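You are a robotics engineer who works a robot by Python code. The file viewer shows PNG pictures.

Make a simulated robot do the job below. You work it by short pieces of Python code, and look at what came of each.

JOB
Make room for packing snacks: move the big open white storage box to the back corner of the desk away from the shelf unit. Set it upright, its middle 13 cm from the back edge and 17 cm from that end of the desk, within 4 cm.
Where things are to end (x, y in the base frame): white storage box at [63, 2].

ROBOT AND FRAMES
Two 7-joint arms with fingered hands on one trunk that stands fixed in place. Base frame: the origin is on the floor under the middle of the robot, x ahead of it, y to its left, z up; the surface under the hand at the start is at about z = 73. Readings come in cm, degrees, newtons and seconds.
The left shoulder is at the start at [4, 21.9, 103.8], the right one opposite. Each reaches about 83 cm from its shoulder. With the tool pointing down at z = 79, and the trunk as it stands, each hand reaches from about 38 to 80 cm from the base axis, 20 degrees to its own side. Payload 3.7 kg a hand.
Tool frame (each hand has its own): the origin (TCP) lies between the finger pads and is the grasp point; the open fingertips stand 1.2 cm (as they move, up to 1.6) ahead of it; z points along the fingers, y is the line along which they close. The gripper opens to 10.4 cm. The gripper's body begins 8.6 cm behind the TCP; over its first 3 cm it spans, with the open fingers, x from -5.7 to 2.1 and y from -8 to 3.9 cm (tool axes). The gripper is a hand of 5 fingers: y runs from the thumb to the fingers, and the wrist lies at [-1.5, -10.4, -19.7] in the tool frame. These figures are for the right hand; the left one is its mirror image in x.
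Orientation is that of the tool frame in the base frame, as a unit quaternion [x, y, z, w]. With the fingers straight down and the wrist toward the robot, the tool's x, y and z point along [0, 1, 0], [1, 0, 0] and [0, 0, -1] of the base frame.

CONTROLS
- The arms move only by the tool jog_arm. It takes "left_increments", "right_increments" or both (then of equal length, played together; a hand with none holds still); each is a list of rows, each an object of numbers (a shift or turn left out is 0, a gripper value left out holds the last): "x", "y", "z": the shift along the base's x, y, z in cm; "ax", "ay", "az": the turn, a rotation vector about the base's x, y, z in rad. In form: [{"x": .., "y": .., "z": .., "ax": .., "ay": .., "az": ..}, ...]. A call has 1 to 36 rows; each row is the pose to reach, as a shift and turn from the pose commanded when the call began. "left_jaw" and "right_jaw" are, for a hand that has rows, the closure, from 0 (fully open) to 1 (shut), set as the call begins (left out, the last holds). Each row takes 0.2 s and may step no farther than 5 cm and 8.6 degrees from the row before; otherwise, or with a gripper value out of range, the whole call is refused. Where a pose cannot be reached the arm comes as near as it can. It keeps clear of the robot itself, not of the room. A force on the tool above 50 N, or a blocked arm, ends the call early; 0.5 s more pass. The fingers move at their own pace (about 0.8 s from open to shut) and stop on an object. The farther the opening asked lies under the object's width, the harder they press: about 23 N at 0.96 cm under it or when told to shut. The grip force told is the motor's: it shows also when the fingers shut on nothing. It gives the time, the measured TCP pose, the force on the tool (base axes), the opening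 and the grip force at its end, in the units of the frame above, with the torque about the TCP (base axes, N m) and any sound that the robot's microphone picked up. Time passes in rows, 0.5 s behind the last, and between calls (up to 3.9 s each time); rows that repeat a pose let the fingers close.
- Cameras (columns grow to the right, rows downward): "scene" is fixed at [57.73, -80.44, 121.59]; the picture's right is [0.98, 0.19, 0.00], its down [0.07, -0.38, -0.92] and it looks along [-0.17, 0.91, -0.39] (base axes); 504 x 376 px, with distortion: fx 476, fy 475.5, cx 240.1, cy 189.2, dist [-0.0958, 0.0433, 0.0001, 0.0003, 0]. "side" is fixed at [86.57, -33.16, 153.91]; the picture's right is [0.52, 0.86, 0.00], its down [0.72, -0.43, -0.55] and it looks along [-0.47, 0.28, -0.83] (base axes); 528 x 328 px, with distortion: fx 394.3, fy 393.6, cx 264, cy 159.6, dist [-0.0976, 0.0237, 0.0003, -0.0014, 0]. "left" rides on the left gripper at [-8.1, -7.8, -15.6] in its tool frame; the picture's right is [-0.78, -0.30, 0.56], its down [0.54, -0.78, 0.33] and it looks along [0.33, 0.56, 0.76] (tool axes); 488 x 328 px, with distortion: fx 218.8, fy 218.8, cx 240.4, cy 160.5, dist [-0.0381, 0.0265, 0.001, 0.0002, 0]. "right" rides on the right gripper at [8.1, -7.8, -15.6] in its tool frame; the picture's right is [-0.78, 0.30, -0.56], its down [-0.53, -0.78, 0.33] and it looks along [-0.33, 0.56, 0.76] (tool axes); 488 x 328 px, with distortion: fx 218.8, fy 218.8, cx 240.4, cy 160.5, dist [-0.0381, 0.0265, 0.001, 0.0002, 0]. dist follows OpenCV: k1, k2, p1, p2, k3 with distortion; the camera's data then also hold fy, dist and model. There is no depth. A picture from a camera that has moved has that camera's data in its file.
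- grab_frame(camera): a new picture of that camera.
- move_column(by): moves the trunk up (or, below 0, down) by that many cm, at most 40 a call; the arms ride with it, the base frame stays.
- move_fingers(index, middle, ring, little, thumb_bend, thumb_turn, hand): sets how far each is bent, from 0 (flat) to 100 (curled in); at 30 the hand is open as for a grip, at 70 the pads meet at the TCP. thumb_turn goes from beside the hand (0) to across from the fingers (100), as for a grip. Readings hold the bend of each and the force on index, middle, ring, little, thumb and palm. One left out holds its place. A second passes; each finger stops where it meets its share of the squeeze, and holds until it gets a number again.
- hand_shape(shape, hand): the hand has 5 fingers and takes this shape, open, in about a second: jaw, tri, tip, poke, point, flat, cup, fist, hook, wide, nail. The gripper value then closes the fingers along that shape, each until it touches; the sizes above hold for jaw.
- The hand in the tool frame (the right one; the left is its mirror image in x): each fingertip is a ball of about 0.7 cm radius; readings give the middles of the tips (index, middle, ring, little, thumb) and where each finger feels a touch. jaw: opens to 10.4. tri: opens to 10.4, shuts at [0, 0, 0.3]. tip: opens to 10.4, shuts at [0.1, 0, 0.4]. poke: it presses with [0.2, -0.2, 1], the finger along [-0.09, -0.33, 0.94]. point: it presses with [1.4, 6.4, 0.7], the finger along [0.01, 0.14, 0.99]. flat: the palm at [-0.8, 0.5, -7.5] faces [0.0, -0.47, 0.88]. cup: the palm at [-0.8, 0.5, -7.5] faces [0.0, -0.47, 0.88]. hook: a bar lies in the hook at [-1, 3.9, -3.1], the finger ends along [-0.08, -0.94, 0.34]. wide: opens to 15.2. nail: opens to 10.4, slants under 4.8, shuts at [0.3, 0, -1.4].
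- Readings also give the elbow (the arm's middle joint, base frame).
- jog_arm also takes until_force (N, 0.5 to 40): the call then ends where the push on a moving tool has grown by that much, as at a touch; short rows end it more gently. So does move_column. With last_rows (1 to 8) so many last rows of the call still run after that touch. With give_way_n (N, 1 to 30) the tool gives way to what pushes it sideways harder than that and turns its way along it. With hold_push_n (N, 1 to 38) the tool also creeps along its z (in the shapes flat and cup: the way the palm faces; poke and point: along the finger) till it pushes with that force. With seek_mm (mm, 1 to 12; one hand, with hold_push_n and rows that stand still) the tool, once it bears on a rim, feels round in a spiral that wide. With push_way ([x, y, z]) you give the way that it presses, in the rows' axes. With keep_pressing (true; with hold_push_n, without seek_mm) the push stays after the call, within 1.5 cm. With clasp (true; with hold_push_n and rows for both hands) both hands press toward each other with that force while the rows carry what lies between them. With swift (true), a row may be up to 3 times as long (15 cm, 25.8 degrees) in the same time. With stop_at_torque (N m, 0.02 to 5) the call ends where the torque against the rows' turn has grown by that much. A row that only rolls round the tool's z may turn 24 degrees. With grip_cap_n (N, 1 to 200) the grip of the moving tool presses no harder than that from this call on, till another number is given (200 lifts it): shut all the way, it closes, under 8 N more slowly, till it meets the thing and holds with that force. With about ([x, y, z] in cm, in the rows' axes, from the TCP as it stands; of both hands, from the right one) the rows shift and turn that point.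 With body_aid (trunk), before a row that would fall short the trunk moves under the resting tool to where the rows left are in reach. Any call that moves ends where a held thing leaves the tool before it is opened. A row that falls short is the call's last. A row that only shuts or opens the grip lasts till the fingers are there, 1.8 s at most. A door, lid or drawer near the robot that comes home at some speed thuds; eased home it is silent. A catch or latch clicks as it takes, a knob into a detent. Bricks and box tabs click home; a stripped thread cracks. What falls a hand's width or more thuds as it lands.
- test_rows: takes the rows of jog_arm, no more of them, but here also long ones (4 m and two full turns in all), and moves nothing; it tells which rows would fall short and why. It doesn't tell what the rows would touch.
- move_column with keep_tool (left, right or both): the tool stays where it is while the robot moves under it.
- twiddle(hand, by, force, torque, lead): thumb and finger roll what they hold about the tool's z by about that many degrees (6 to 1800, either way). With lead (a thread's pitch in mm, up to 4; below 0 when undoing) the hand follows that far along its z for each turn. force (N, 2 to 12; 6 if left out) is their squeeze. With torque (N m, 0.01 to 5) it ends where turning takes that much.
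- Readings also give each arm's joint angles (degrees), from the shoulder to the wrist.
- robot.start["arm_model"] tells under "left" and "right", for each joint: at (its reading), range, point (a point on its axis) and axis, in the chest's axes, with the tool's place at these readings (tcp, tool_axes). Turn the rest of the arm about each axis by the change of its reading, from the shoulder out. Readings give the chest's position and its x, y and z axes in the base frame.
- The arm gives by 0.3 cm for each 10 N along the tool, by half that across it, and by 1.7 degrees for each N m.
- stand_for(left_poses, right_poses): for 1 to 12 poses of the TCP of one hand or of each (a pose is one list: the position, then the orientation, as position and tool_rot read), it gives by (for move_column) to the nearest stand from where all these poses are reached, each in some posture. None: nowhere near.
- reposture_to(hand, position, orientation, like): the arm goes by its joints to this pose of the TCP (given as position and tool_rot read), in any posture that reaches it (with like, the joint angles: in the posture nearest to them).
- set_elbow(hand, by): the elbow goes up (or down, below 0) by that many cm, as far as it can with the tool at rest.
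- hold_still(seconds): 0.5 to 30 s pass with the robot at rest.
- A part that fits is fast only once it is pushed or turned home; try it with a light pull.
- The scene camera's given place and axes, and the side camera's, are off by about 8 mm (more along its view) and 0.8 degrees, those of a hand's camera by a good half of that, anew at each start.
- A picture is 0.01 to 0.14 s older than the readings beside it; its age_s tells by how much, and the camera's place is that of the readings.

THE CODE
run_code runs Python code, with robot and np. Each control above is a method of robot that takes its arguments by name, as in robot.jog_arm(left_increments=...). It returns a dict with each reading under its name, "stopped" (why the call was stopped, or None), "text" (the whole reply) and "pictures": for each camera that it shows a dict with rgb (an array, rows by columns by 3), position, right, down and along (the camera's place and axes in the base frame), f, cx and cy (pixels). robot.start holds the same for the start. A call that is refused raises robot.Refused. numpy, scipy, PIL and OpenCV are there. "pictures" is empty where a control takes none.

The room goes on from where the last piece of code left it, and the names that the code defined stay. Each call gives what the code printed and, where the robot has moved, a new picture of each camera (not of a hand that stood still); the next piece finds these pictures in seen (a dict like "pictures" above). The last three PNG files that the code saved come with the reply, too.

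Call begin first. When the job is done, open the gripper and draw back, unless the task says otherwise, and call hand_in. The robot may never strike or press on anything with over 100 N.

Request:
begin()

```text
The code runs in /workdir/runs/start0.
time_s: 0.0
left_position: [57.49, 13.16, 98.54]
left_tool_rot: [0.706, 0.708, 0.0, -0.001]
left_ft_force: [0.1, 0.3, 0.4]
left_moment: [-0.01, 0.01, -0.03]
left_finger_gap: 10.34
left_grasp_force: 0.0
left_shape: jaw
left_bend: [30.0, 30.0, 30.0, 30.0, 30.0, 97.0]
left_finger forces: [0.0, 0.0, 0.0, 0.1, 0.0, 0.0]
left_fingertips: [[-0.55, 5.82, 0.29], [1.13, 5.9, 0.45], [2.84, 6.04, -0.01], [4.37, 5.73, -1.91], [-0.01, -5.9, 0.27]]
left_joint angles: [74.6, 18.1, -35.8, 90.5, 36.5, -111.0, 36.8]
left_elbow: [33.89, 30.64, 97.28]
right_position: [45.62, -33.65, 100.71]
right_tool_rot: [0.706, 0.708, -0.001, -0.001]
right_ft_force: [0.3, 0.2, -0.2]
right_moment: [-0.01, -0.01, 0.02]
right_finger_gap: 10.37
right_grasp_force: 0.1
right_shape: jaw
right_bend: [30.0, 30.0, 30.0, 30.0, 30.0, 97.0]
right_finger forces: [0.0, 0.0, 0.1, 0.0, 0.1, 0.1]
right_fingertips: [[0.62, 5.81, 0.34], [-1.05, 5.84, 0.38], [-2.76, 5.88, 0.0], [-4.34, 5.7, -1.82], [-0.07, -5.86, 0.31]]
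right_joint angles: [-9.7, 122.5, 22.2, 111.4, 102.3, -56.0, 36.8]
right_elbow: [8.84, -48.19, 120.97]
trunk travel left (down, up): [-27.5, 19.6]
chest position: [0.02, -0.04, 103.76]
chest axes: [[1.0, 0.0004, -0.0015], [-0.0004, 1.0, 0.0011], [0.0015, -0.0011, 1.0]]
at 0 s; pictures: scene, right, left, side
```

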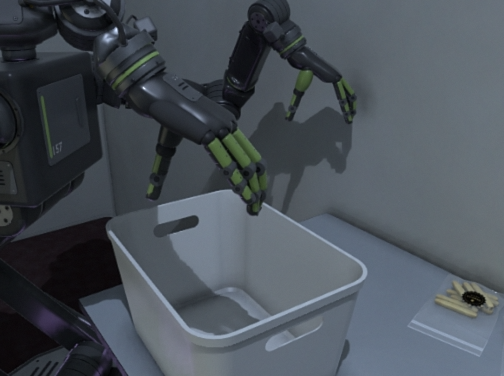

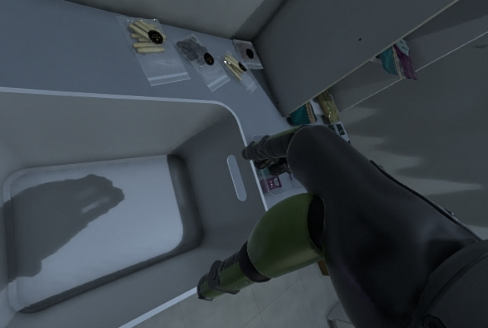

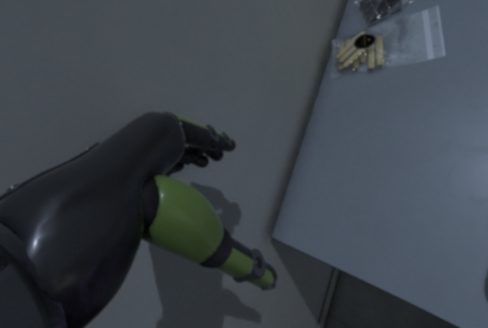

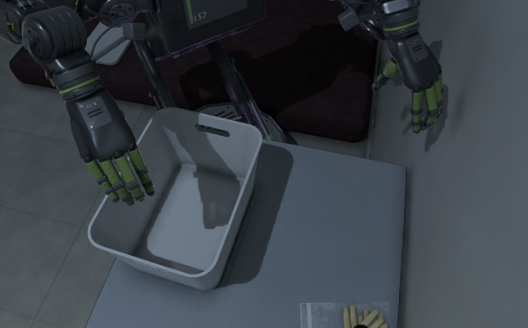

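```python
import numpy as np, cv2
from PIL import Image
P=robot.start["pictures"]
for k,v in P.items():
    print(k,{a:b for a,b in v.items() if a!='rgb'})
def save(p,name,s=3,gain=1.4):
    im=np.clip(p['rgb'].astype(float)*gain,0,255).astype(np.uint8)
    im=cv2.resize(im,None,fx=s,fy=s,interpolation=cv2.INTER_CUBIC)
    Image.fromarray(im).save(name)
save(P['scene'],'scene.png');save(P['side'],'side.png');save(P['right'],'right.png')
print(robot.start.keys())
print(robot.start['arm_model'])
```

```text
scene {'position': array([ 57.73, -80.44, 121.59]), 'right': array([0.9821, 0.1882, 0.    ]), 'down': array([ 0.0728, -0.3799, -0.9222]), 'along': array([-0.1735,  0.9057, -0.3868]), 'f': 476.0, 'cx': 240.1, 'cy': 189.2, 'fy': 475.5, 'dist': array([-0.0958,  0.0433,  0.0001,  0.0003,  0.    ]), 'model': 'radial', 'age_s': 0.081}
right {'position': array([ 37.97, -25.63, 116.32]), 'right': array([ 0.2962, -0.7765,  0.5562]), 'down': array([-0.7761, -0.5352, -0.3337]), 'along': array([ 0.5567, -0.3327, -0.7611]), 'f': 218.8, 'cx': 240.4, 'cy': 160.5, 'fy': 218.8, 'dist': array([-0.0381,  0.0265,  0.001 ,  0.0002,  0.    ]), 'model': 'radial', 'age_s': 0.09}
left {'position': array([ 49.64,   5.22, 114.2 ]), 'right': array([-0.296 , -0.7758, -0.5572]), 'down': array([-0.7781,  0.5342, -0.3305]), 'along': array([ 0.554 ,  0.3358, -0.7618]), 'f': 218.8, 'cx': 240.4, 'cy': 160.5, 'fy': 218.8, 'dist': array([-0.0381,  0.0265,  0.001 ,  0.0002,  0.    ]), 'model': 'radial', 'age_s': 0.082}
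side {'position': array([ 86.57, -33.16, 153.91]), 'right': array([0.5153, 0.857 , 0.    ]), 'down': array([ 0.7155, -0.4303, -0.5504]), 'along': array([-0.4717,  0.2836, -0.8349]), 'f': 394.3, 'cx': 264.0, 'cy': 159.6, 'fy': 393.6, 'dist': array([-0.0976,  0.0237,  0.0003, -0.0014,  0.    ]), 'model': 'radial', 'age_s': 0.075}
dict_keys(['stopped', 'text', 'time_s', 'left_position', 'left_tool_rot', 'left_ft_force', 'left_moment', 'left_finger_gap', 'left_grasp_force', 'left_shape', 'left_bend', 'left_finger forces', 'left_fingertips', 'left_joint angles', 'left_elbow', 'right_position', 'right_tool_rot', 'right_ft_force', 'right_moment', 'right_finger_gap', 'right_grasp_force', 'right_shape', 'right_bend', 'right_finger forces', 'right_fingertips', 'right_joint angles', 'right_elbow', 'trunk travel left (down, up)', 'chest position', 'chest axes', 'pictures', 'arm_model'])
{'left': {'at': [74.61, 18.05, -35.81, 90.53, 36.53, -110.97, 36.82], 'range': [[-66.0, 170.0], [-23.0, 147.0], [-147.0, 147.0], [2.0, 144.0], [-164.0, 164.0], [-115.0, 115.0], [-172.0, 172.0]], 'point': [[3.85, 15.18, 0.05], [3.85, 22.03, 0.04], [12.57, 24.98, -2.35], [33.71, 30.74, -6.46], [39.12, 26.12, -0.05], [46.7, 15.0, 14.63], [50.01, 14.99, 10.25]], 'axis': [[0.0, -1.0, 0.0011], [0.264, 0.0011, 0.9645], [-0.917, -0.3096, 0.2514], [0.0879, -0.7717, -0.6299], [-0.3805, 0.5584, -0.7372], [-0.4774, -0.8013, -0.3605], [-0.6034, 0.0007, 0.7975]], 'slides': [False, False, False, False, False, False, False], 'tcp': [57.18, 13.48, -5.07], 'tool_axes': [[-0.0007, 1.0, -0.0013], [1.0, 0.0007, 0.0019], [0.0019, -0.0013, -1.0]]}, 'right': {'at': [-9.73, 122.52, 22.17, 111.39, 102.3, -55.99, 36.75], 'range': [[-66.0, 170.0], [-23.0, 147.0], [-147.0, 147.0], [2.0, 144.0], [-164.0, 164.0], [-115.0, 115.0],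 [-172.0, 172.0]], 'point': [[3.85, -14.95, 0.08], [3.85, -21.8, 0.09], [4.7, -29.82, 5.14], [8.63, -48.12, 17.25], [17.63, -44.89, 17.92], [34.89, -35.01, 17.0], [38.21, -35.01, 12.61]], 'axis': [[0.0, -1.0, 0.0011], [-0.9859, 0.0002, 0.1675], [0.0901, -0.8426, 0.531], [-0.2413, 0.4988, 0.8325], [0.8669, 0.4964, -0.0462], [0.4776, -0.8005, 0.3621], [0.6033, -0.0008, -0.7975]], 'slides': [False, False, False, False, False, False, False], 'tcp': [45.37, -33.53, -2.71], 'tool_axes': [[-0.0006, 1.0, -0.0014], [1.0, 0.0006, 0.0018], [0.0018, -0.0014, -1.0]]}}
at 0 s; pictures: scene.png, side.png, right.png
```

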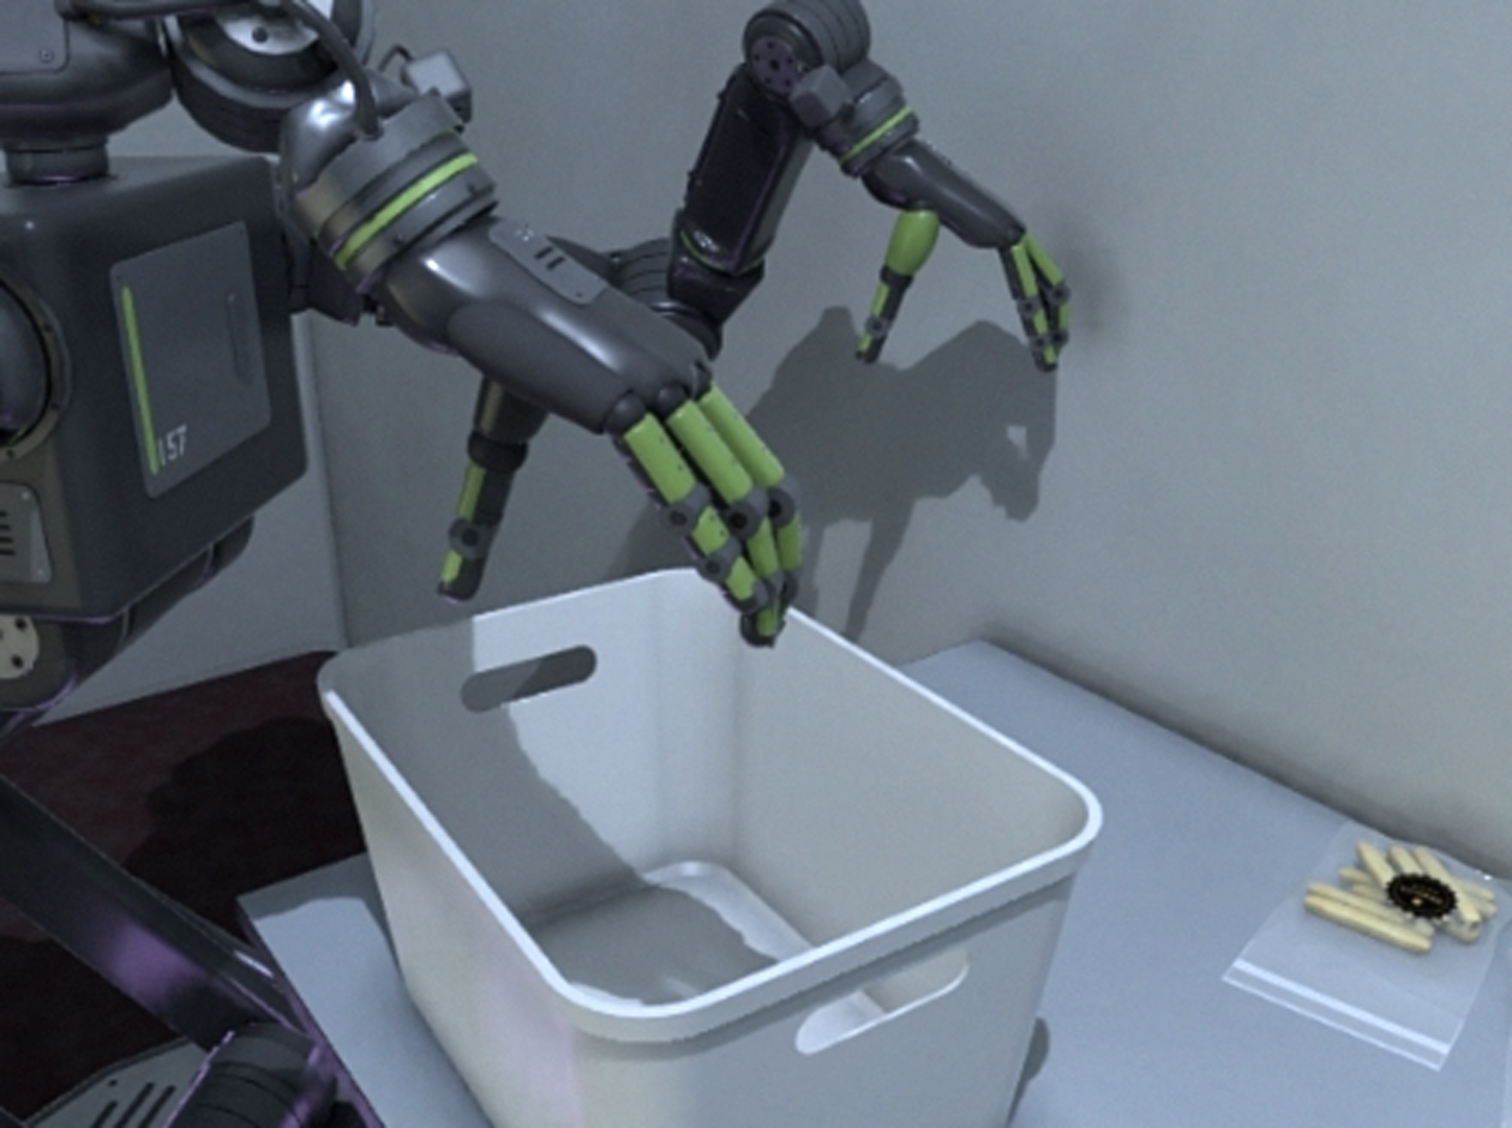

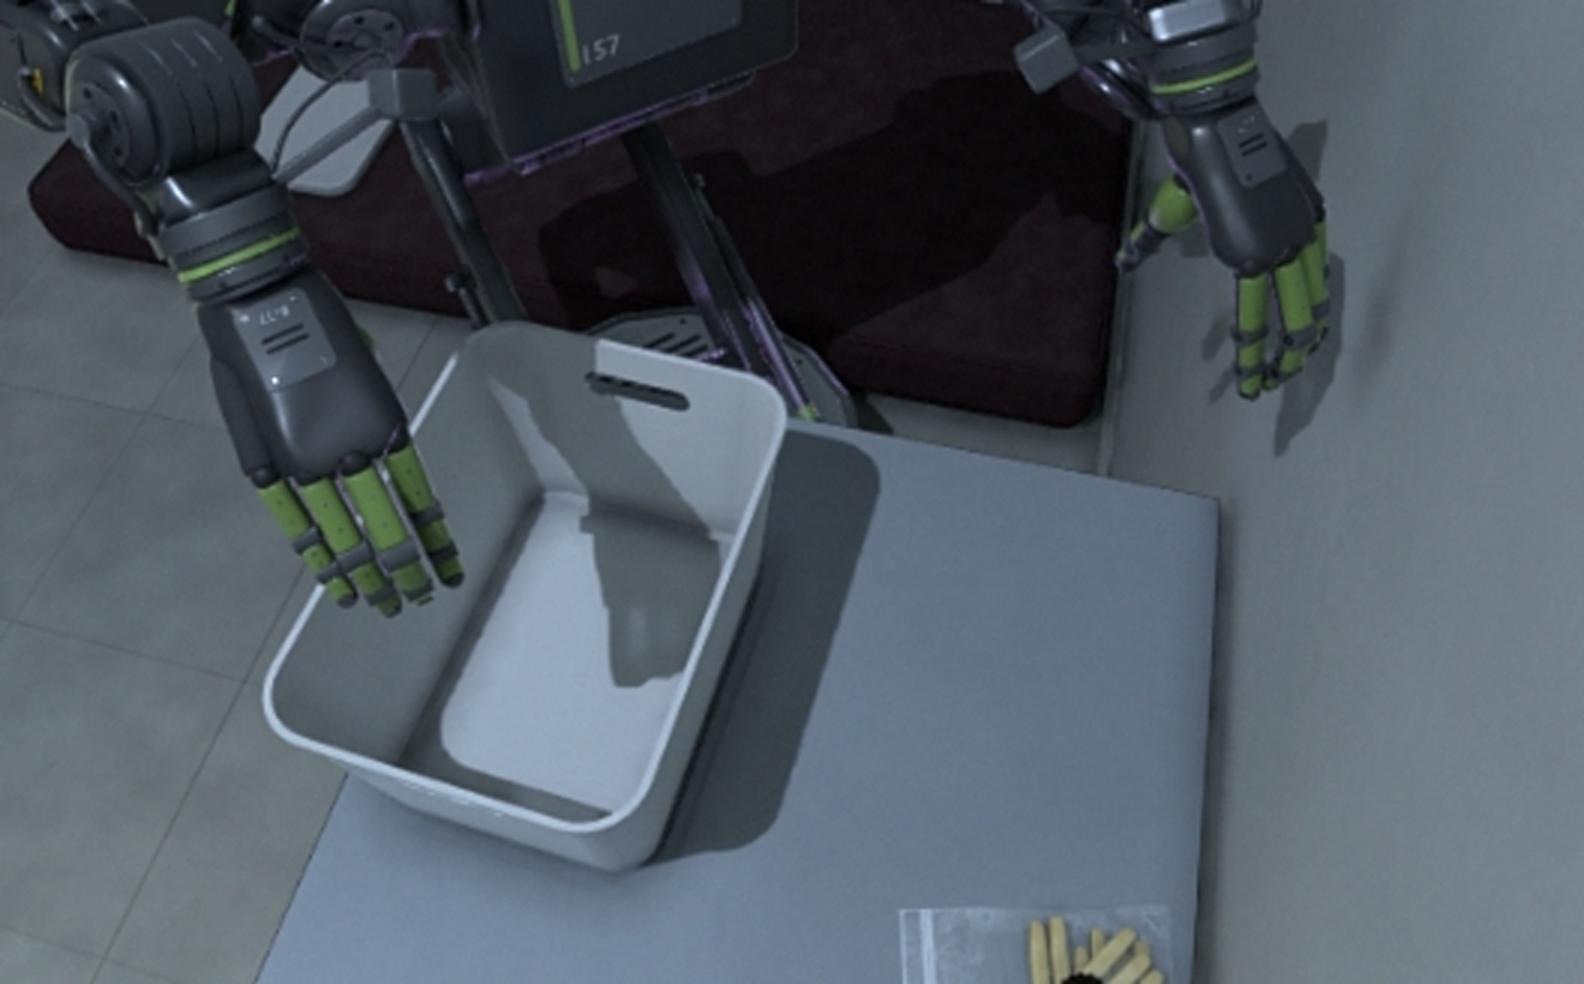

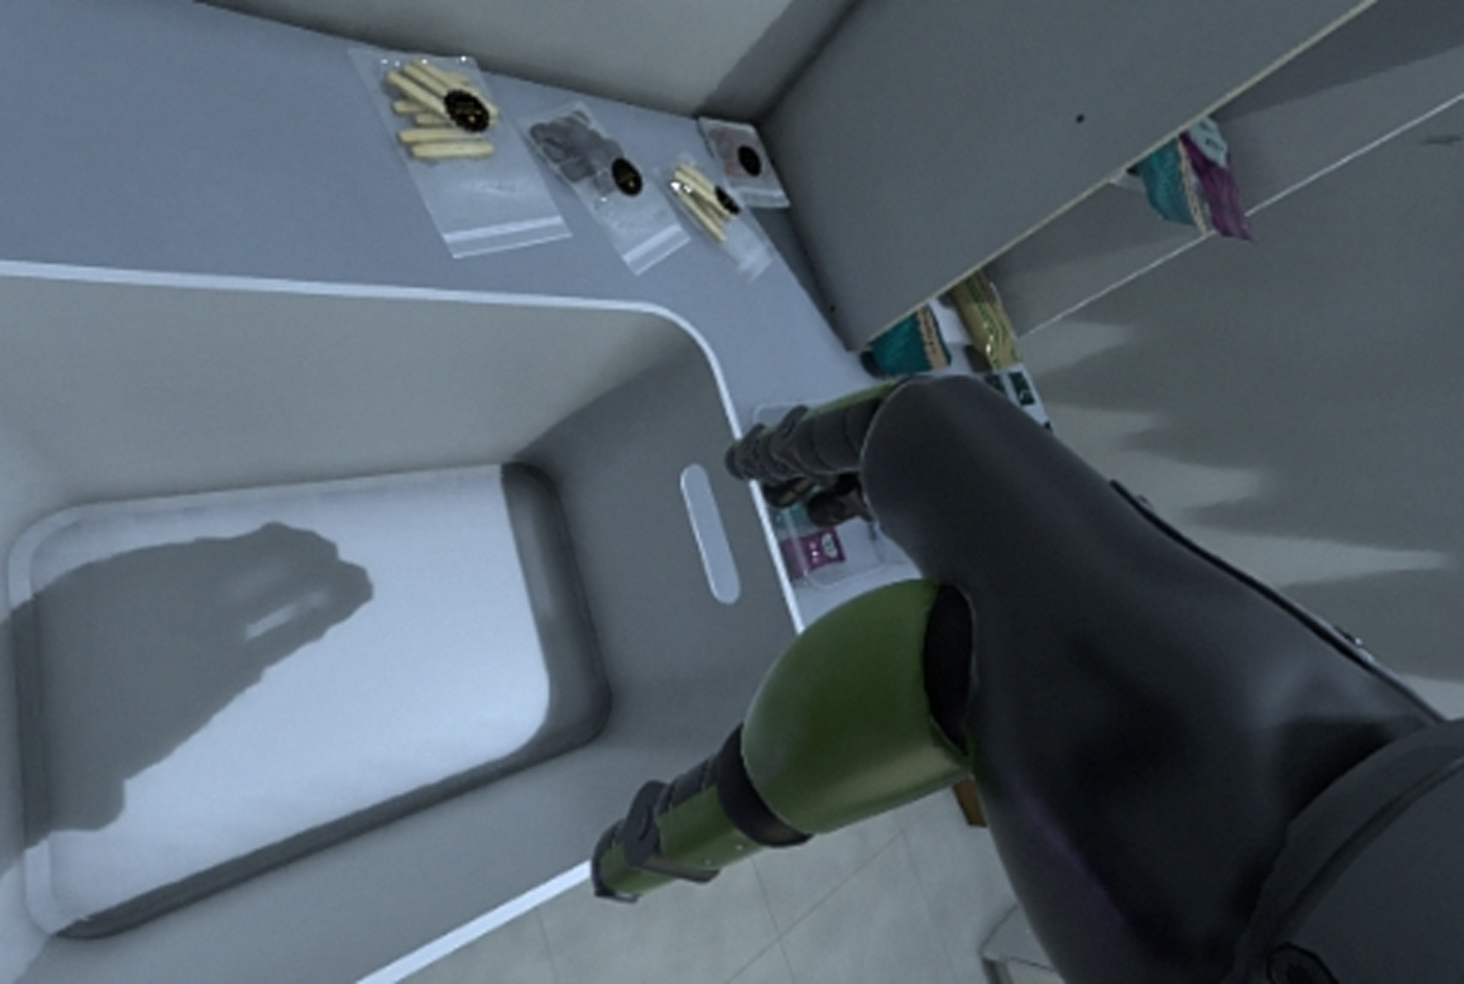

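```python
def Kmat(p): return np.array([[p['f'],0,p['cx']],[0,p['fy'],p['cy']],[0,0,1.]])
def Rm(p): return np.array([p['right'],p['down'],p['along']]).T
def ray(p,u,v,s=1):
    u=(u+.5)/s-.5; v=(v+.5)/s-.5
    x=cv2.undistortPoints(np.array([[[u,v]]],float),Kmat(p),np.array(p['dist']))[0,0]
    d=Rm(p)@np.array([x[0],x[1],1]); return np.array(p['position']),d/np.linalg.norm(d)
def onz(p,u,v,z,s=1):
    o,d=ray(p,u,v,s); return o+d*(z-o[2])/d[2]
def proj(p,X):
    X=np.atleast_2d(np.array(X,float)); c=(X-p['position'])@Rm(p)
    r=cv2.projectPoints(c,np.zeros(3),np.zeros(3),Kmat(p),np.array(p['dist']))[0][:,0]
    r[c[:,2]<0.5]=np.nan
    return r
def tri(*rays):
    A=np.zeros((3,3));b=np.zeros(3)
    for o,d in rays:
        M=np.eye(3)-np.outer(d,d);A+=M;b+=M@o
    X=np.linalg.solve(A,b)
    return X.round(1),[round(float(np.linalg.norm(np.cross(X-o,d))),2) for o,d in rays]
np.set_printoptions(precision=2,suppress=True)
sc,sd,rt,lf=P['scene'],P['side'],P['right'],P['left']
print('corner',tri(ray(sc,980,641,3),ray(sd,1219,498,3),ray(lf,272,237)))
print('desk side', [onz(sd,u,v,73,3) for u,v in [(1219,498),(1194,980),(790,420),(348,775),(256,980)]])
print('desk scene',[onz(sc,u,v,73,3) for u,v in [(980,641),(1500,885),(238,897),(365,855),(380,1120)]])
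print('desk left',[onz(lf,u,v,73) for u,v in [(272,237),(347,0),(460,328)]])
print('bag',[onz(sd,u,v,73,3) for u,v in [(900,909),(1167,905)]],[onz(sc,u,v,73,3) for u,v in [(1224,979),(1345,825),(1441,1067)]])
print('slot far', tri(ray(sc,462,697,3),ray(sd,587,380,3)),tri(ray(sc,597,658,3),ray(sd,690,403,3)))
print('rim corners',tri(ray(sc,1097,815,3),ray(sd,615,822,3),ray(rt,690,325,3)),tri(ray(sc,610,1010,3),ray(sd,270,722,3)),tri(ray(sc,325,675,3),ray(sd,480,330,3)),tri(ray(sc,710,570,3),ray(sd,778,392,3)))
```

```text
corner (array([59.7, 23.4, 72.6]), [0.96, 0.71, 0.47])
desk side [array([60.45, 23.43, 73.  ]), array([88.11, -3.39, 73.  ]), array([35.51, -2.76, 73.  ]), array([ 46.17, -45.95,  73.  ]), array([ 56.51, -56.29,  73.  ])]
desk scene [array([58.7 , 22.68, 73.  ]), array([89.82, -5.24, 73.  ]), array([ 17.87, -19.77,  73.  ]), array([ 23.33, -14.28,  73.  ]), array([ 32.85, -34.43,  73.  ])]
desk left [array([59.87, 22.88, 73.  ]), array([101.09, -18.01,  73.  ]), array([40.94,  4.38, 73.  ])]
bag [array([ 74.04, -17.27,  73.  ]), array([83.36, -1.76, 73.  ])] [array([ 72.52, -16.7 ,  73.  ]), array([81.97, -0.03, 73.  ]), array([ 82.28, -21.9 ,  73.  ])]
slot far (array([ 32.6, -18.5,  86.4]), [0.57, 0.57]) (array([ 38.4, -13.1,  86.6]), [0.6, 0.6])
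rim corners (array([ 64.1, -31.4,  90.9]), [0.9, 0.9, 0.21]) (array([ 48.5, -45.9,  90.8]), [1.11, 1.11]) (array([ 27.6, -23.9,  90.1]), [0.34, 0.34]) (array([43.7, -8.7, 90.6]), [0.41, 0.41])
at 0 s; pictures: none, as the robot has not moved
```

```python
from scipy.optimize import least_squares
from scipy.spatial.transform import Rotation as Rot
pts={'scene':[(330,700),(400,785),(480,885),(560,985),(600,1008),(650,1017),(700,1005),(800,965),(900,922),(1000,882),(1070,850),(1094,820),(1080,787),(1000,737),(900,678),(800,617),(690,570),(600,588),(500,612),(400,638),(340,656),(323,680)],
'side':[(268,700),(280,735),(330,753),(400,777),(500,808),(570,827),(610,820),(640,790),(680,695),(720,590),(760,490),(782,420),(770,385),(700,362),(600,339),(520,322),(480,328),(455,355),(415,425),(320,590),(280,660)],
'right':[(0,268),(200,278),(400,292),(600,304),(660,312),(700,340),(725,400),(765,520),(798,625),(590,868),(480,922),(370,980)]}
def sdf(X,cx,cy,yaw,L,W,r):
    c,s=np.cos(yaw),np.sin(yaw);d=X[:,:2]-[cx,cy]
    q=np.abs(np.c_[d@[c,s],d@[-s,c]])-[L/2-r,W/2-r]
    return np.linalg.norm(np.maximum(q,0),axis=1)+np.minimum(q.max(1),0)-r
def adj(p,a):
    q=dict(p);q['position']=np.array(p['position'])+a[:3];R=Rot.from_rotvec(np.radians(a[3:])).as_matrix()
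    for k in('right','down','along'):q[k]=R@p[k]
    return q
names=['scene','side','right','left']
def tipsW(r,h):
    return np.array(r[h+'_position'])+Rot.from_quat(r[h+'_tool_rot']).apply(np.array(r[h+'_fingertips']))
TL,TR=tipsW(robot.start,'left'),tipsW(robot.start,'right')
for n in names:
    print(n,'L',(proj(P[n],TL)*3+1).round(0).tolist(),'R',(proj(P[n],TR)*3+1).round(0).tolist())
def res(x):
    out=[];cams={}
    for i,n in enumerate(names):
        a=x[7+6*i:13+6*i];p=adj(P[n],a);cams[n]=p
        sg=.5 if i<2 else .3
        out+=list(a/sg)
        if n in pts:
            X=np.array([onz(p,u,v,x[6],3) for u,v in pts[n]])
            out+=list(sdf(X,*x[:6])/.15)
    C=x[31:34]
    for n,uv in [('scene',(980/3,641/3)),('side',(1219/3,498/3)),('left',(272,237))]:
        out+=list((proj(cams[n],C)[0]-uv)/1.5)
    out.append((C[2]-73)/.5)
    return np.array(out)
x0=np.r_[46,-27.5,np.radians(-48),34,24,3,90.7,np.zeros(24),60,23,73]
f=least_squares(res,x0);x=f.x;print(x[:7],np.degrees(x[2]),x[7:31].reshape(4,6),x[31:],f.cost)
print('wall',[onz(sd,u,v,0,3) for u,v in [(1098,470),(1115,250)]],[onz(sd,u,v,8,3) for u,v in [(1113,470),(1135,200)]])
def quat(yaw): return (Rot.from_euler('z',yaw,degrees=True)*Rot.from_quat([.70711,.70711,0,0])).as_quat()
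print(robot.stand_for(left_poses=[[35,-15.5,88,*quat(-48)],[35,-15.5,97,*quat(-48)],[50.8,13.9,88,*quat(-44.5)],[50.8,13.9,97,*quat(-44.5)]],right_poses=[[57,-39.5,88,*quat(-48)],[57,-39.5,97,*quat(-48)],[75.2,-9.9,88,*quat(-44.5)],[75.2,-9.9,97,*quat(-44.5)]]))
```

```text
scene L [[1074.0, 363.0], [1074.0, 359.0], [1076.0, 346.0], [1073.0, 313.0], [895.0, 351.0]] R [[796.0, 599.0], [790.0, 619.0], [785.0, 629.0], [773.0, 599.0], [486.0, 581.0]]
side L [[1243.0, 386.0], [1263.0, 377.0], [1287.0, 363.0], [1312.0, 330.0], [1125.0, 260.0]] R [[449.0, 561.0], [419.0, 577.0], [387.0, 589.0], [346.0, 583.0], [361.0, 413.0]]
right L [[-3582.0, -4064.0], [-4812.0, -5275.0], [-7424.0, -8017.0], [-18191.0, -19789.0], [-55253.0, -38724.0]] R [[747.0, 448.0], [784.0, 474.0], [827.0, 496.0], [896.0, 507.0], [639.0, 823.0]]
left L [[696.0, 441.0], [661.0, 468.0], [616.0, 486.0], [547.0, 499.0], [811.0, 810.0]] R [[nan, nan], [nan, nan], [nan, nan], [nan, nan], [nan, nan]]
[ 45.88 -27.2   -0.84  32.39  23.39   3.71  91.19] -48.07643786697419 [[ 0.35 -0.41  0.25  0.04  0.79 -0.7 ]
 [-0.68  0.37 -0.21 -0.29  0.41 -0.39]
 [ 0.15 -0.07 -0.02 -0.12 -0.13  0.18]
 [-0.04  0.08  0.03  0.07  0.02  0.03]] [59.81 23.15 72.94] 12.645740444496058
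wall [array([22.84, 61.35,  0.  ]), array([-13.13,  94.92,   0.  ])] [array([27.32, 58.4 ,  8.  ]), array([-15.72,  99.49,   8.  ])]
{'stopped': None, 'text': 'by: None', 'by': None, 'pictures': {}}
at 0 s; pictures: scene, side
```

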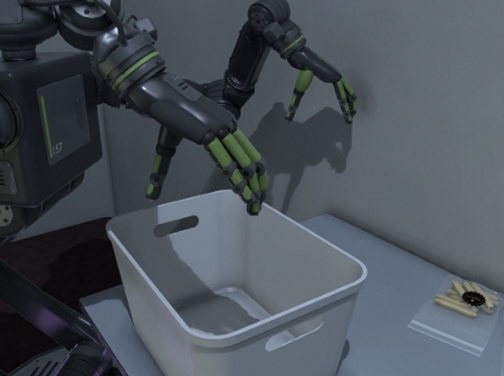

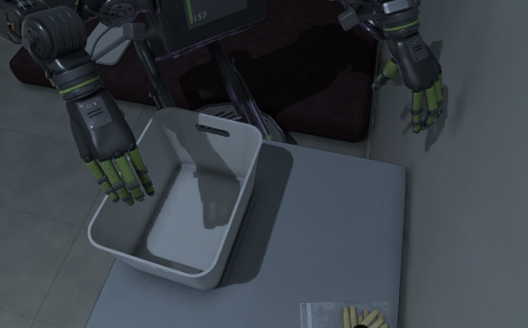

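```python
CAM={n:adj(P[n],x[7+6*i:13+6*i]) for i,n in enumerate(names)}
for h,poses in [('left',[[35,-15.2,88,*quat(-48)],[35,-15.2,97,*quat(-48)],[51.4,13.4,88,*quat(-44.5)],[51.4,13.4,97,*quat(-44.5)]]),('right',[[56.7,-39.2,88,*quat(-48)],[56.7,-39.2,97,*quat(-48)],[74.6,-9.4,88,*quat(-44.5)],[74.6,-9.4,97,*quat(-44.5)],[37.2,-35,88,*quat(42)],[54.8,-6.4,88,*quat(45.5)],[54.8,-6.4,97,*quat(45.5)]])]:
    for p in poses:
        print(h,np.round(p,2),robot.stand_for(**{h+'_poses':[[float(a) for a in p]]})['text'])
```

```text
left [ 35.   -15.2   88.     0.93   0.36   0.     0.  ] by: 0.0
left [ 35.   -15.2   97.     0.93   0.36   0.     0.  ] by: 0.0
left [51.4  13.4  88.    0.92  0.39  0.    0.  ] by: 0.0
left [51.4  13.4  97.    0.92  0.39  0.    0.  ] by: 0.0
right [ 56.7  -39.2   88.     0.93   0.36   0.     0.  ] by: 0.0
right [ 56.7  -39.2   97.     0.93   0.36   0.     0.  ] by: 0.0
right [74.6  -9.4  88.    0.92  0.39  0.    0.  ] by: None
right [74.6  -9.4  97.    0.92  0.39  0.    0.  ] by: None
right [ 37.2  -35.    88.     0.41   0.91   0.     0.  ] by: 0.0
right [54.8  -6.4  88.    0.38  0.93  0.    0.  ] by: 0.0
right [54.8  -6.4  97.    0.38  0.93  0.    0.  ] by: 0.0
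at 0 s; pictures: scene, side
```

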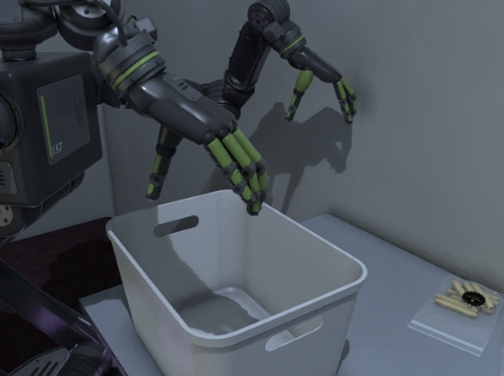

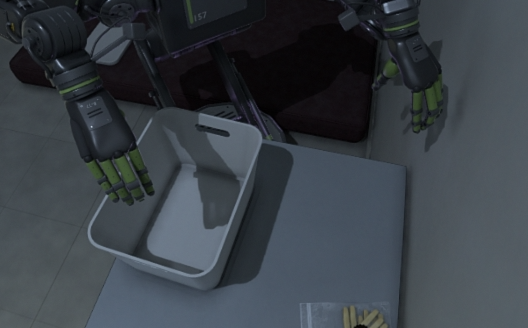

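```python
AM=robot.start['arm_model']
CH=np.array(robot.start['chest position'])
def fk(h,q,dz=0):
    m=AM[h];R=np.eye(3);t=np.zeros(3);pts=[]
    for i in range(7):
        p=np.array(m['point'][i]);a=np.array(m['axis'][i]);a=a/np.linalg.norm(a)
        pts.append(R@p+t)
        Ri=Rot.from_rotvec(a*np.radians(q[i]-m['at'][i])).as_matrix()
        t=R@(p-Ri@p)+t;R=R@Ri
    off=CH+[0,0,dz]
    return R@np.array(m['tcp'])+t+off,Rot.from_matrix(R@np.array(m['tool_axes']).T),np.array(pts)+off
def ik(h,pos,rot,q0,dz=0,w=0.002):
    rg=np.array(AM[h]['range'])
    def r(q):
        p,R,_=fk(h,q,dz);return np.r_[p-pos,(R*rot.inv()).as_rotvec()*30,w*(q-q0)]
    s=least_squares(r,np.clip(q0,rg[:,0]+2.1,rg[:,1]-2.1),bounds=(rg[:,0]+2,rg[:,1]-2))
    return s.x,np.linalg.norm(s.fun[:6])
def ori(yaw,lean=0,pitch=0):
    return Rot.from_quat(quat(yaw))*Rot.from_euler('y',lean,degrees=True)*Rot.from_euler('x',pitch,degrees=True)
COR=np.array([59.8,23.15]);E1=np.array([np.cos(np.radians(-44.7)),np.sin(np.radians(-44.7))]);E2=np.array([E1[1],-E1[0]])
def walld(p): return (np.array(p)[...,:2]-COR)@E2+2
for lean in (0,10,20,30,40):
  for dz in (0,8):
    o=ori(-44.5,lean)
    q,e=ik('right',np.array([74.4,-9.6,88]),o,np.array([60,60,20,30,60,-60,36.]),dz)
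    q2,e2=ik('right',np.array([74.4,-9.6,92]),o,q,dz)
    print(lean,dz,o.apply([0,0,1]),q.round(0),round(e,2),round(e2,2))
  print(robot.stand_for(right_poses=[[74.4,-9.6,z,*map(float,o.as_quat())] for z in (88,92,97)])['text'])
for lean in (0,-15,-30):
  for p,yaw in (([35,-15.2,88],-48),([51.4,13.4,88],-44.5),([51.4,13.4,97],-44.5)):
    o=ori(yaw,-lean)
    q,e=ik('left',np.array(p),o,np.array(AM['left']['at']))
    pts_=fk('left',q)[2]
    print('L',lean,p,q.round(0),round(e,2),pts_[3].round(0),walld(pts_).round(0))
```

```text
0 0 [ 0.  0. -1.] [ 90. -14. -40.   8.   7. -76.  65.] 3.01 3.29
0 8 [ 0.  0. -1.] [ 83. -14. -42.   8.   5. -70.  69.] 3.06 2.94
by: None
10 0 [ 0.12  0.12 -0.98] [ 90. -13. -35.   8.   6. -71.  69.] 0.6 0.88
10 8 [ 0.12  0.12 -0.98] [ 82. -13. -36.   8.   4. -64.  73.] 0.68 0.53
by: None
20 0 [ 0.24  0.24 -0.94] [ 77.  -4. -33.  38.   5. -78.  73.] 0.0 0.0
20 8 [ 0.24  0.24 -0.94] [ 69.  -4. -33.  36.   1. -70.  76.] 0.0 0.0
by: None
30 0 [ 0.35  0.36 -0.87] [ 68.   0. -29.  53.   4. -76.  77.] 0.0 0.0
30 8 [ 0.35  0.36 -0.87] [ 61.  -1. -28.  50.  -0. -67.  79.] 0.0 0.0
by: 0.0
40 0 [ 0.45  0.46 -0.77] [ 61.   2. -25.  62.   3. -71.  80.] 0.0 0.0
40 8 [ 0.45  0.46 -0.77] [ 53.   0. -22.  59.  -3. -61.  81.] 0.0 0.0
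by: 0.0
L 0 [35, -15.2, 88] [  61.   -7.  -59.  110.   39. -104.   39.] 0.0 [32. 16. 90.] [47. 42. 37. 27. 32. 45. 45.]
L 0 [51.4, 13.4, 88] [ 54.  28. -28. 103.  59. -96.  -0.] 0.0 [28. 36. 88.] [47. 42. 34. 15. 14. 13. 13.]
L 0 [51.4, 13.4, 97] [  66.   24.  -25.   98.   62. -107.    2.] 0.0 [32. 34. 94.] [47. 42. 34. 14. 13. 13. 13.]
L -15 [35, -15.2, 88] [  67.  -11.  -67.  109.   33. -109.   39.] 0.0 [33. 14. 92.] [47. 42. 37. 28. 34. 50. 49.]
L -15 [51.4, 13.4, 88] [ 57.  32. -38. 111.  49. -93.   2.] 0.0 [28. 37. 90.] [47. 42. 34. 14. 14. 19. 17.]
L -15 [51.4, 13.4, 97] [  68.   27.  -34.  106.   55. -105.    2.] 0.0 [31. 35. 95.] [47. 42. 34. 13. 14. 19. 17.]
L -30 [35, -15.2, 88] [  76.  -14.  -78.  107.   31. -113.   42.] 0.0 [33. 12. 97.] [47. 42. 38. 28. 37. 55. 53.]
L -30 [51.4, 13.4, 88] [ 60.  34. -50. 118.  38. -93.   5.] 0.0 [28. 38. 92.] [47. 42. 34. 13. 16. 23. 21.]
L -30 [51.4, 13.4, 97] [  71.   29.  -44.  114.   45. -103.    2.] 0.0 [31. 36. 96.] [47. 42. 33. 13. 15. 23. 21.]
at 0 s; pictures: scene, side
```

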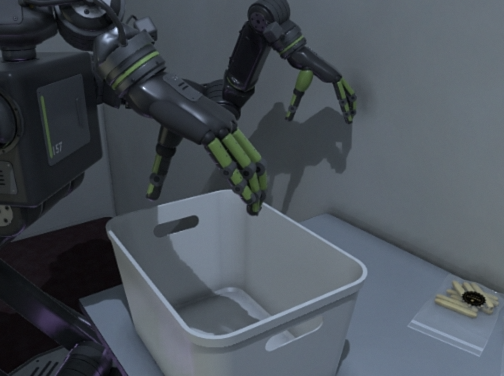

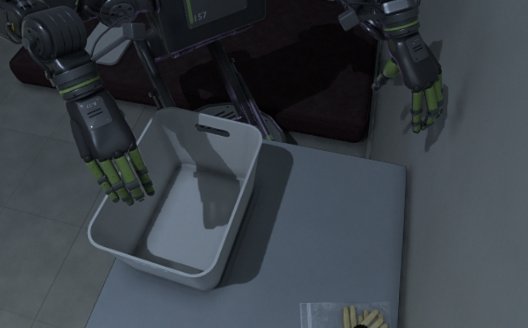

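```python
BC=np.array([x[0],x[1]]);BY=x[2];U=np.array([np.cos(BY),np.sin(BY),0]);V=np.array([-np.sin(BY),np.cos(BY),0]);BC3=np.r_[BC,0]
def loc(X): d=np.array(X)-BC3; return np.array([d@U,d@V,d[2]]).round(1)
def onplane(p,u,v,n,pt,s=3):
    o,d=ray(p,u,v,s);return o+d*((pt-o)@n)/(d@n)
print('near slot',loc(tri(ray(CAM['scene'],462,697,3),ray(CAM['side'],587,380,3))[0]),loc(tri(ray(CAM['scene'],597,658,3),ray(CAM['side'],690,403,3))[0]))
print('near slot top/bot',[loc(onplane(CAM['scene'],u,v,U,BC3-15.4*U)) for u,v in [(530,660),(530,697)]])
print('far slot',loc(tri(ray(CAM['scene'],797,1040,3),ray(CAM['right'],733,602,3))[0]),loc(tri(ray(CAM['scene'],968,962,3),ray(CAM['right'],692,465,3))[0]))
print('far slot top/bot',[loc(onplane(CAM['scene'],u,v,U,BC3+15.6*U)) for u,v in [(880,983),(880,1020)]])
print('lip',[loc(onplane(CAM['scene'],u,v,U,BC3+16.5*U)) for u,v in [(880,938),(880,965)]])
print('floor',[loc(onz(CAM['side'],u,v,73.5,3)) for u,v in [(545,495),(735,535),(470,650),(650,862),(520,835)]])
ST={'r':robot.start}
CMD={h:(np.array(robot.start[h+'_position']),Rot.from_quat(robot.start[h+'_tool_rot'])) for h in('left','right')}
def sync(r,hs=('left','right')):
    for h in hs: CMD[h]=(np.array(r[h+'_position']),Rot.from_quat(r[h+'_tool_rot']))
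def show(r):
    ST['r']=r
    print('stopped:',r['stopped'],'t',r.get('time_s'),'chest',r.get('chest position'))
    for h in('left','right'):
        if h+'_position' in r:
            print(h,r[h+'_position'],r[h+'_tool_rot'],'F',r[h+'_ft_force'],'M',r[h+'_moment'],'gap',r[h+'_finger_gap'],'grip',r[h+'_grasp_force'],'ff',r[h+'_finger forces'],'bend',r[h+'_bend'],'\n   q',r[h+'_joint angles'],'elbow',r[h+'_elbow'],'wall d',round(float(walld(r[h+'_elbow'])),1))
    for l in r['text'].split('\n'):
        if 'sound' in l.lower() or 'short' in l.lower() or 'thud' in l.lower(): print('!!',l)
def mkrows(tg,step=2.,ang=4.,ease=True):
    n=1
    for h,(p,R) in tg.items():
        p0,R0=CMD[h];n=max(n,int(np.ceil(np.linalg.norm(p-p0)/step)),int(np.ceil(np.degrees((R*R0.inv()).magnitude())/ang)))
    n=min(n,36);out={}
    for h,(p,R) in tg.items():
        p0,R0=CMD[h];rv=(R*R0.inv()).as_rotvec();rows=[]
        for i in range(1,n+1):
            s=i/n
            if ease: s=.5*s+.5*(3*s*s-2*s**3)
            rows.append(dict(zip(('x','y','z','ax','ay','az'),map(float,np.r_[(p-p0)*s,rv*s]))))
        out[h+'_increments']=rows
    return out
def go(tg,step=2.,ang=4.,**kw):
    r=robot.jog_arm(**mkrows(tg,step,ang),**kw)
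    if r['stopped']: sync(r,tg.keys())
    else:
        for h in tg: CMD[h]=tg[h]
    show(r);return r
def test(tg,step=2.,ang=4.): print(robot.test_rows(**mkrows(tg,step,ang))['text'])
r=robot.move_column(by=6);sync(r);show(r)
YAW=np.degrees(BY)
HL=(BC3-15.7*U+[0,0,99],ori(YAW,0));HR=(BC3+15.7*U+[0,0,99],ori(YAW,30))
print(HL[0],HR[0])
test({'left':HL});test({'right':HR})
```

```text
near slot [-15.4  -3.9  87.3] [-15.4   4.   87.4]
near slot top/bot [array([-15.4,   0.1,  88.4]), array([-15.4,  -0.1,  86.2])]
far slot [15.6 -4.  87.4] [15.6  3.9 87.4]
far slot top/bot [array([15.6, -0.4, 88.3]), array([15.6, -0.4, 86.6])]
lip [array([16.5, -1.2, 91.2]), array([16.5, -1.2, 90. ])]
floor [array([-12.9,  -8.7,  73.5]), array([-13.6,   7.2,  73.5]), array([ 1.6, -8.7, 73.5]), array([12.6,  9.8, 73.5]), array([13.5,  0.6, 73.5])]
stopped: None t 1.3 chest [0.11, -0.09, 109.64]
left [57.46, 13.22, 104.26] [0.706, 0.708, 0.0, -0.001] F [-0.3, 0.5, 0.3] M [-0.02, -0.01, 0.02] gap 10.34 grip 0.1 ff [0.1, 0.1, 0.0, 0.0, 0.0, 0.0] bend [30.0, 30.0, 30.0, 30.0, 30.0, 97.0] 
   q [74.6, 18.1, -35.9, 90.5, 36.5, -110.9, 36.8] elbow [34.03, 30.55, 103.21] wall d 14.9
right [45.64, -33.83, 106.68] [0.706, 0.708, -0.001, -0.002] F [0.4, -0.1, 1.1] M [0.01, 0.01, 0.0] gap 10.37 grip 0.1 ff [0.1, 0.1, 0.0, 0.0, 0.0, 0.1] bend [30.0, 30.0, 30.0, 30.0, 30.0, 97.0] 
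   q [-9.6, 122.5, 21.9, 111.5, 102.4, -55.9, 36.7] elbow [8.87, -48.41, 127.06] wall d 88.7
[ 35.39 -15.52  99.  ] [ 56.37 -38.88  99.  ]
every row is in reach
left fingertips at the last pose, as now bent (base frame): [[38.7, -20.1, 99.0], [40.1, -19.0, 98.9], [41.4, -18.0, 99.3], [42.3, -16.8, 101.2], [31.4, -11.0, 99.1]]
every row is in reach
right fingertips at the last pose, as now bent (base frame): [[60.7, -42.6, 99.3], [59.7, -43.6, 98.3], [58.4, -44.7, 97.8], [56.6, -46.1, 98.7], [52.4, -34.2, 99.0]]
at 1 s; pictures: scene, right, left, side
```

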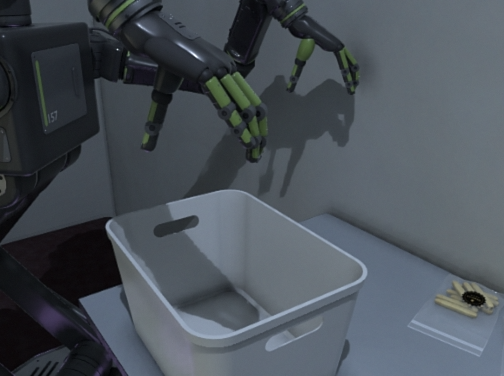

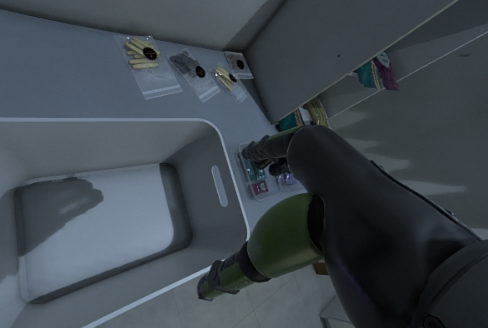

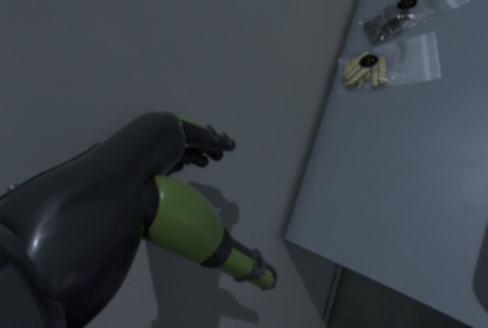

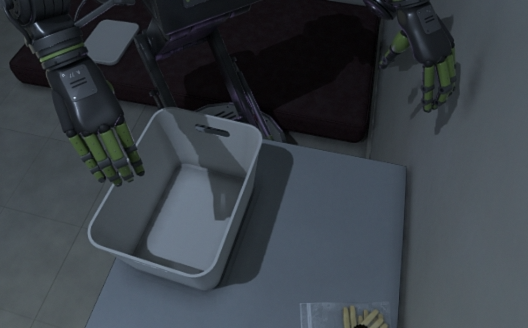

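```python
r=go({'right':HR},step=1.5,ang=3)
test({'right':(np.array([74.2,-9.3,94]),ori(-44.7,30))})
```

```text
stopped: None t 6.2 chest [0.13, -0.1, 109.64]
left [57.49, 13.21, 104.32] [0.706, 0.708, 0.0, -0.001] F [0.2, 0.1, 0.3] M [0.02, 0.0, 0.01] gap 10.34 grip 0.0 ff [0.0, 0.1, 0.0, 0.0, 0.0, 0.1] bend [30.0, 30.0, 30.0, 30.0, 30.0, 97.0] 
   q [74.6, 18.1, -35.9, 90.5, 36.5, -111.0, 36.8] elbow [34.03, 30.55, 103.21] wall d 14.9
right [56.19, -38.61, 99.36] [0.904, 0.343, 0.24, -0.092] F [0.7, -0.7, -0.2] M [-0.01, 0.02, -0.03] gap 10.37 grip 0.1 ff [0.0, 0.1, 0.0, 0.1, 0.1, 0.1] bend [30.0, 30.0, 30.0, 30.0, 30.0, 97.0] 
   q [-28.8, 124.4, 18.7, 104.3, 72.2, -40.2, 109.7] elbow [14.66, -47.71, 124.9] wall d 84.1
right hand would fall short: row 11, 12, 13, 14, 15, 16, 17, 18 (row 11: joint 1, 2 at its end (1 is at the shoulder); short by 0.5 cm and 0.0 degrees; another posture of the arm reaches the last pose; with body_aid the robot looks for a place from which the rows are in reach)
right fingertips at the last pose, as now bent (base frame): [[78.7, -12.7, 94.3], [77.8, -13.8, 93.3], [76.6, -15.0, 92.8], [74.9, -16.5, 93.7], [70.0, -4.9, 94.0]]
at 6 s; pictures: scene, right, side
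```

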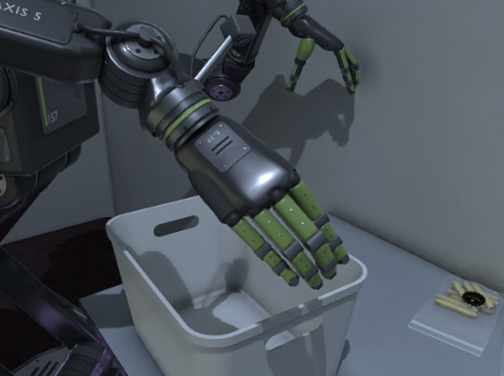

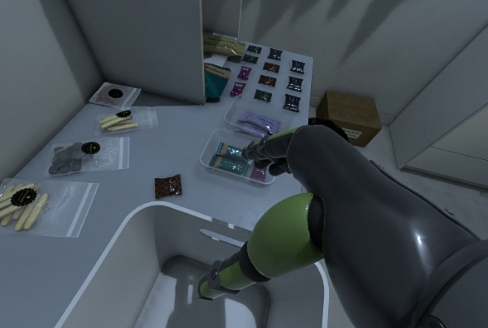

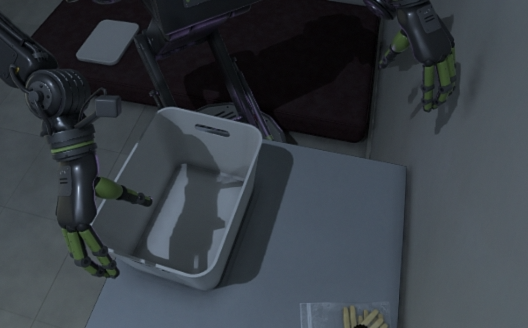

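```python
qn=np.array(ST['r']['right_joint angles'])
np.set_printoptions(linewidth=200)
pH=np.array([56.4,-38.9,106.]);oH=HR[1]
qa,e=ik('right',pH,oH,qn,5.9);print(qa.round(0),e)
for q0 in ([60,35,-50,90,10,-80,60.],[80,45,-80,90,20,-70,80.],[45,25,-20,90,0,-90,40.]):
    qb,e=ik('right',pH,oH,np.array(q0),5.9);print(qb.round(0),round(e,2),fk('right',qb,5.9)[2][3])
    for s in np.linspace(0,1,7):
        p,R,pp=fk('right',qa+(qb-qa)*s,5.9);print('    ',p.round(0),pp[3].round(0),pp[5].round(0))
print('choc',onz(seen['right'],168,187,73.5),'tub',onz(seen['right'],200,160,78),onz(seen['right'],270,183,78),'shelf',onz(seen['right'],205,104,73),onz(seen['right'],140,92,73))
```

```text
[-24. 125.  23.  99.  85. -46.  96.] 0.0005609466910282662
[ 59.  51. -18.  99.  43. -99.  71.] 0.0 [ 22.32 -46.24 101.13]
     [ 56. -39. 106.] [ 13. -47. 126.] [ 41. -39. 122.]
     [ 53. -48. 108.] [  8. -51. 122.] [ 37. -45. 123.]
     [ 49. -54. 106.] [  5. -53. 116.] [ 34. -50. 122.]
     [ 49. -55. 104.] [  6. -54. 110.] [ 33. -51. 120.]
     [ 50. -52. 102.] [ 10. -53. 104.] [ 35. -50. 118.]
     [ 53. -47. 102.] [ 16. -50. 101.] [ 38. -45. 119.]
     [ 56. -39. 106.] [ 22. -46. 101.] [ 41. -39. 122.]
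[ 88.  68. -63.  99.  62. -80.  85.] 0.0 [ 17.3  -50.64 110.13]
     [ 56. -39. 106.] [ 13. -47. 126.] [ 41. -39. 122.]
     [ 52. -49. 108.] [  7. -50. 124.] [ 36. -46. 124.]
     [ 48. -55. 106.] [  4. -52. 119.] [ 33. -51. 122.]
     [ 48. -55. 103.] [  4. -53. 113.] [ 33. -52. 119.]
     [ 50. -51. 101.] [  7. -53. 109.] [ 35. -50. 117.]
     [ 53. -45. 102.] [ 12. -53. 108.] [ 38. -45. 119.]
     [ 56. -39. 106.] [ 17. -51. 110.] [ 41. -39. 122.]
[  56.   27.    7.   99.   16. -112.   48.] 0.0 [ 28.35 -36.7   95.97]
     [ 56. -39. 106.] [ 13. -47. 126.] [ 41. -39. 122.]
     [ 53. -49. 109.] [  8. -52. 120.] [ 36. -46. 124.]
     [ 49. -56. 107.] [  6. -53. 112.] [ 33. -51. 122.]
     [ 48. -58. 104.] [  8. -53. 104.] [ 33. -52. 119.]
     [ 50. -55. 102.] [ 13. -50.  97.] [ 35. -50. 117.]
     [ 54. -48. 102.] [ 21. -44.  95.] [ 38. -46. 118.]
     [ 56. -39. 106.] [ 28. -37.  96.] [ 41. -39. 122.]
choc [ 74.65 -34.54  73.5 ] tub [ 75.01 -42.5   78.  ] [ 63.44 -52.62  78.  ] shelf [ 95.06 -53.17  73.  ] [107.59 -38.44  73.  ]
at 6 s; pictures: none, as the robot has not moved
```

```python
r=go({'right':(pH,oH)})
qb,e=ik('right',pH,oH,np.array([68,57,-32,99,48,-93,75.]),5.9);print(qb,e)
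r=robot.reposture_to(hand='right',position=pH.tolist(),orientation=oH.as_quat().tolist(),like=qb.tolist());show(r);sync(r,['right'])
test({'right':(np.array([74.2,-9.3,94]),ori(-44.7,30))})
```

```text
stopped: None t 7.4 chest [0.11, -0.09, 109.64]
left [57.48, 13.21, 104.32] [0.706, 0.708, 0.0, -0.001] F [0.5, -0.3, -0.2] M [-0.02, 0.02, -0.03] gap 10.34 grip 0.1 ff [0.1, 0.0, 0.0, 0.0, 0.1, 0.1] bend [30.0, 30.0, 30.0, 30.0, 30.0, 97.0] 
   q [74.6, 18.1, -35.9, 90.5, 36.5, -111.0, 36.8] elbow [34.03, 30.55, 103.21] wall d 14.9
right [56.29, -38.53, 106.22] [0.904, 0.343, 0.239, -0.092] F [0.2, 0.9, -0.3] M [0.02, -0.01, -0.02] gap 10.37 grip 0.0 ff [0.1, 0.1, 0.0, 0.1, 0.1, 0.0] bend [30.0, 30.0, 30.0, 30.0, 30.0, 97.0] 
   q [-22.7, 126.6, 21.6, 99.9, 85.9, -45.7, 97.7] elbow [13.19, -47.12, 127.04] wall d 84.7
[ 65.23  58.74 -30.28  98.9   50.52 -92.21  76.99] 7.820340317089765e-05
stopped: None t 10.7 chest [0.3, -0.14, 109.85]
left [57.47, 13.18, 104.33] [0.706, 0.708, 0.0, -0.001] F [0.8, -0.1, 0.1] M [0.0, 0.03, -0.01] gap 10.34 grip 0.0 ff [0.1, 0.0, 0.1, 0.1, 0.0, 0.1] bend [30.0, 30.0, 30.0, 30.0, 30.0, 97.0] 
   q [74.5, 18.1, -35.9, 90.8, 36.5, -111.1, 37.0] elbow [33.82, 30.59, 103.54] wall d 15.0
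right [56.43, -38.92, 106.13] [0.903, 0.344, 0.24, -0.095] F [-1.3, 0.0, -0.2] M [0.03, -0.01, 0.03] gap 10.37 grip 0.0 ff [0.1, 0.0, 0.0, 0.1, 0.1, 0.1] bend [30.0, 30.0, 30.0, 30.0, 30.0, 97.0] 
   q [64.5, 58.3, -28.6, 99.8, 50.1, -93.6, 77.0] elbow [20.59, -48.54, 103.73] wall d 80.5
every row is in reach
right fingertips at the last pose, as now bent (base frame): [[78.8, -12.9, 93.9], [77.8, -14.0, 93.0], [76.7, -15.2, 92.5], [75.0, -16.6, 93.4], [70.0, -5.1, 93.7]]
at 11 s; pictures: scene, right, side
```

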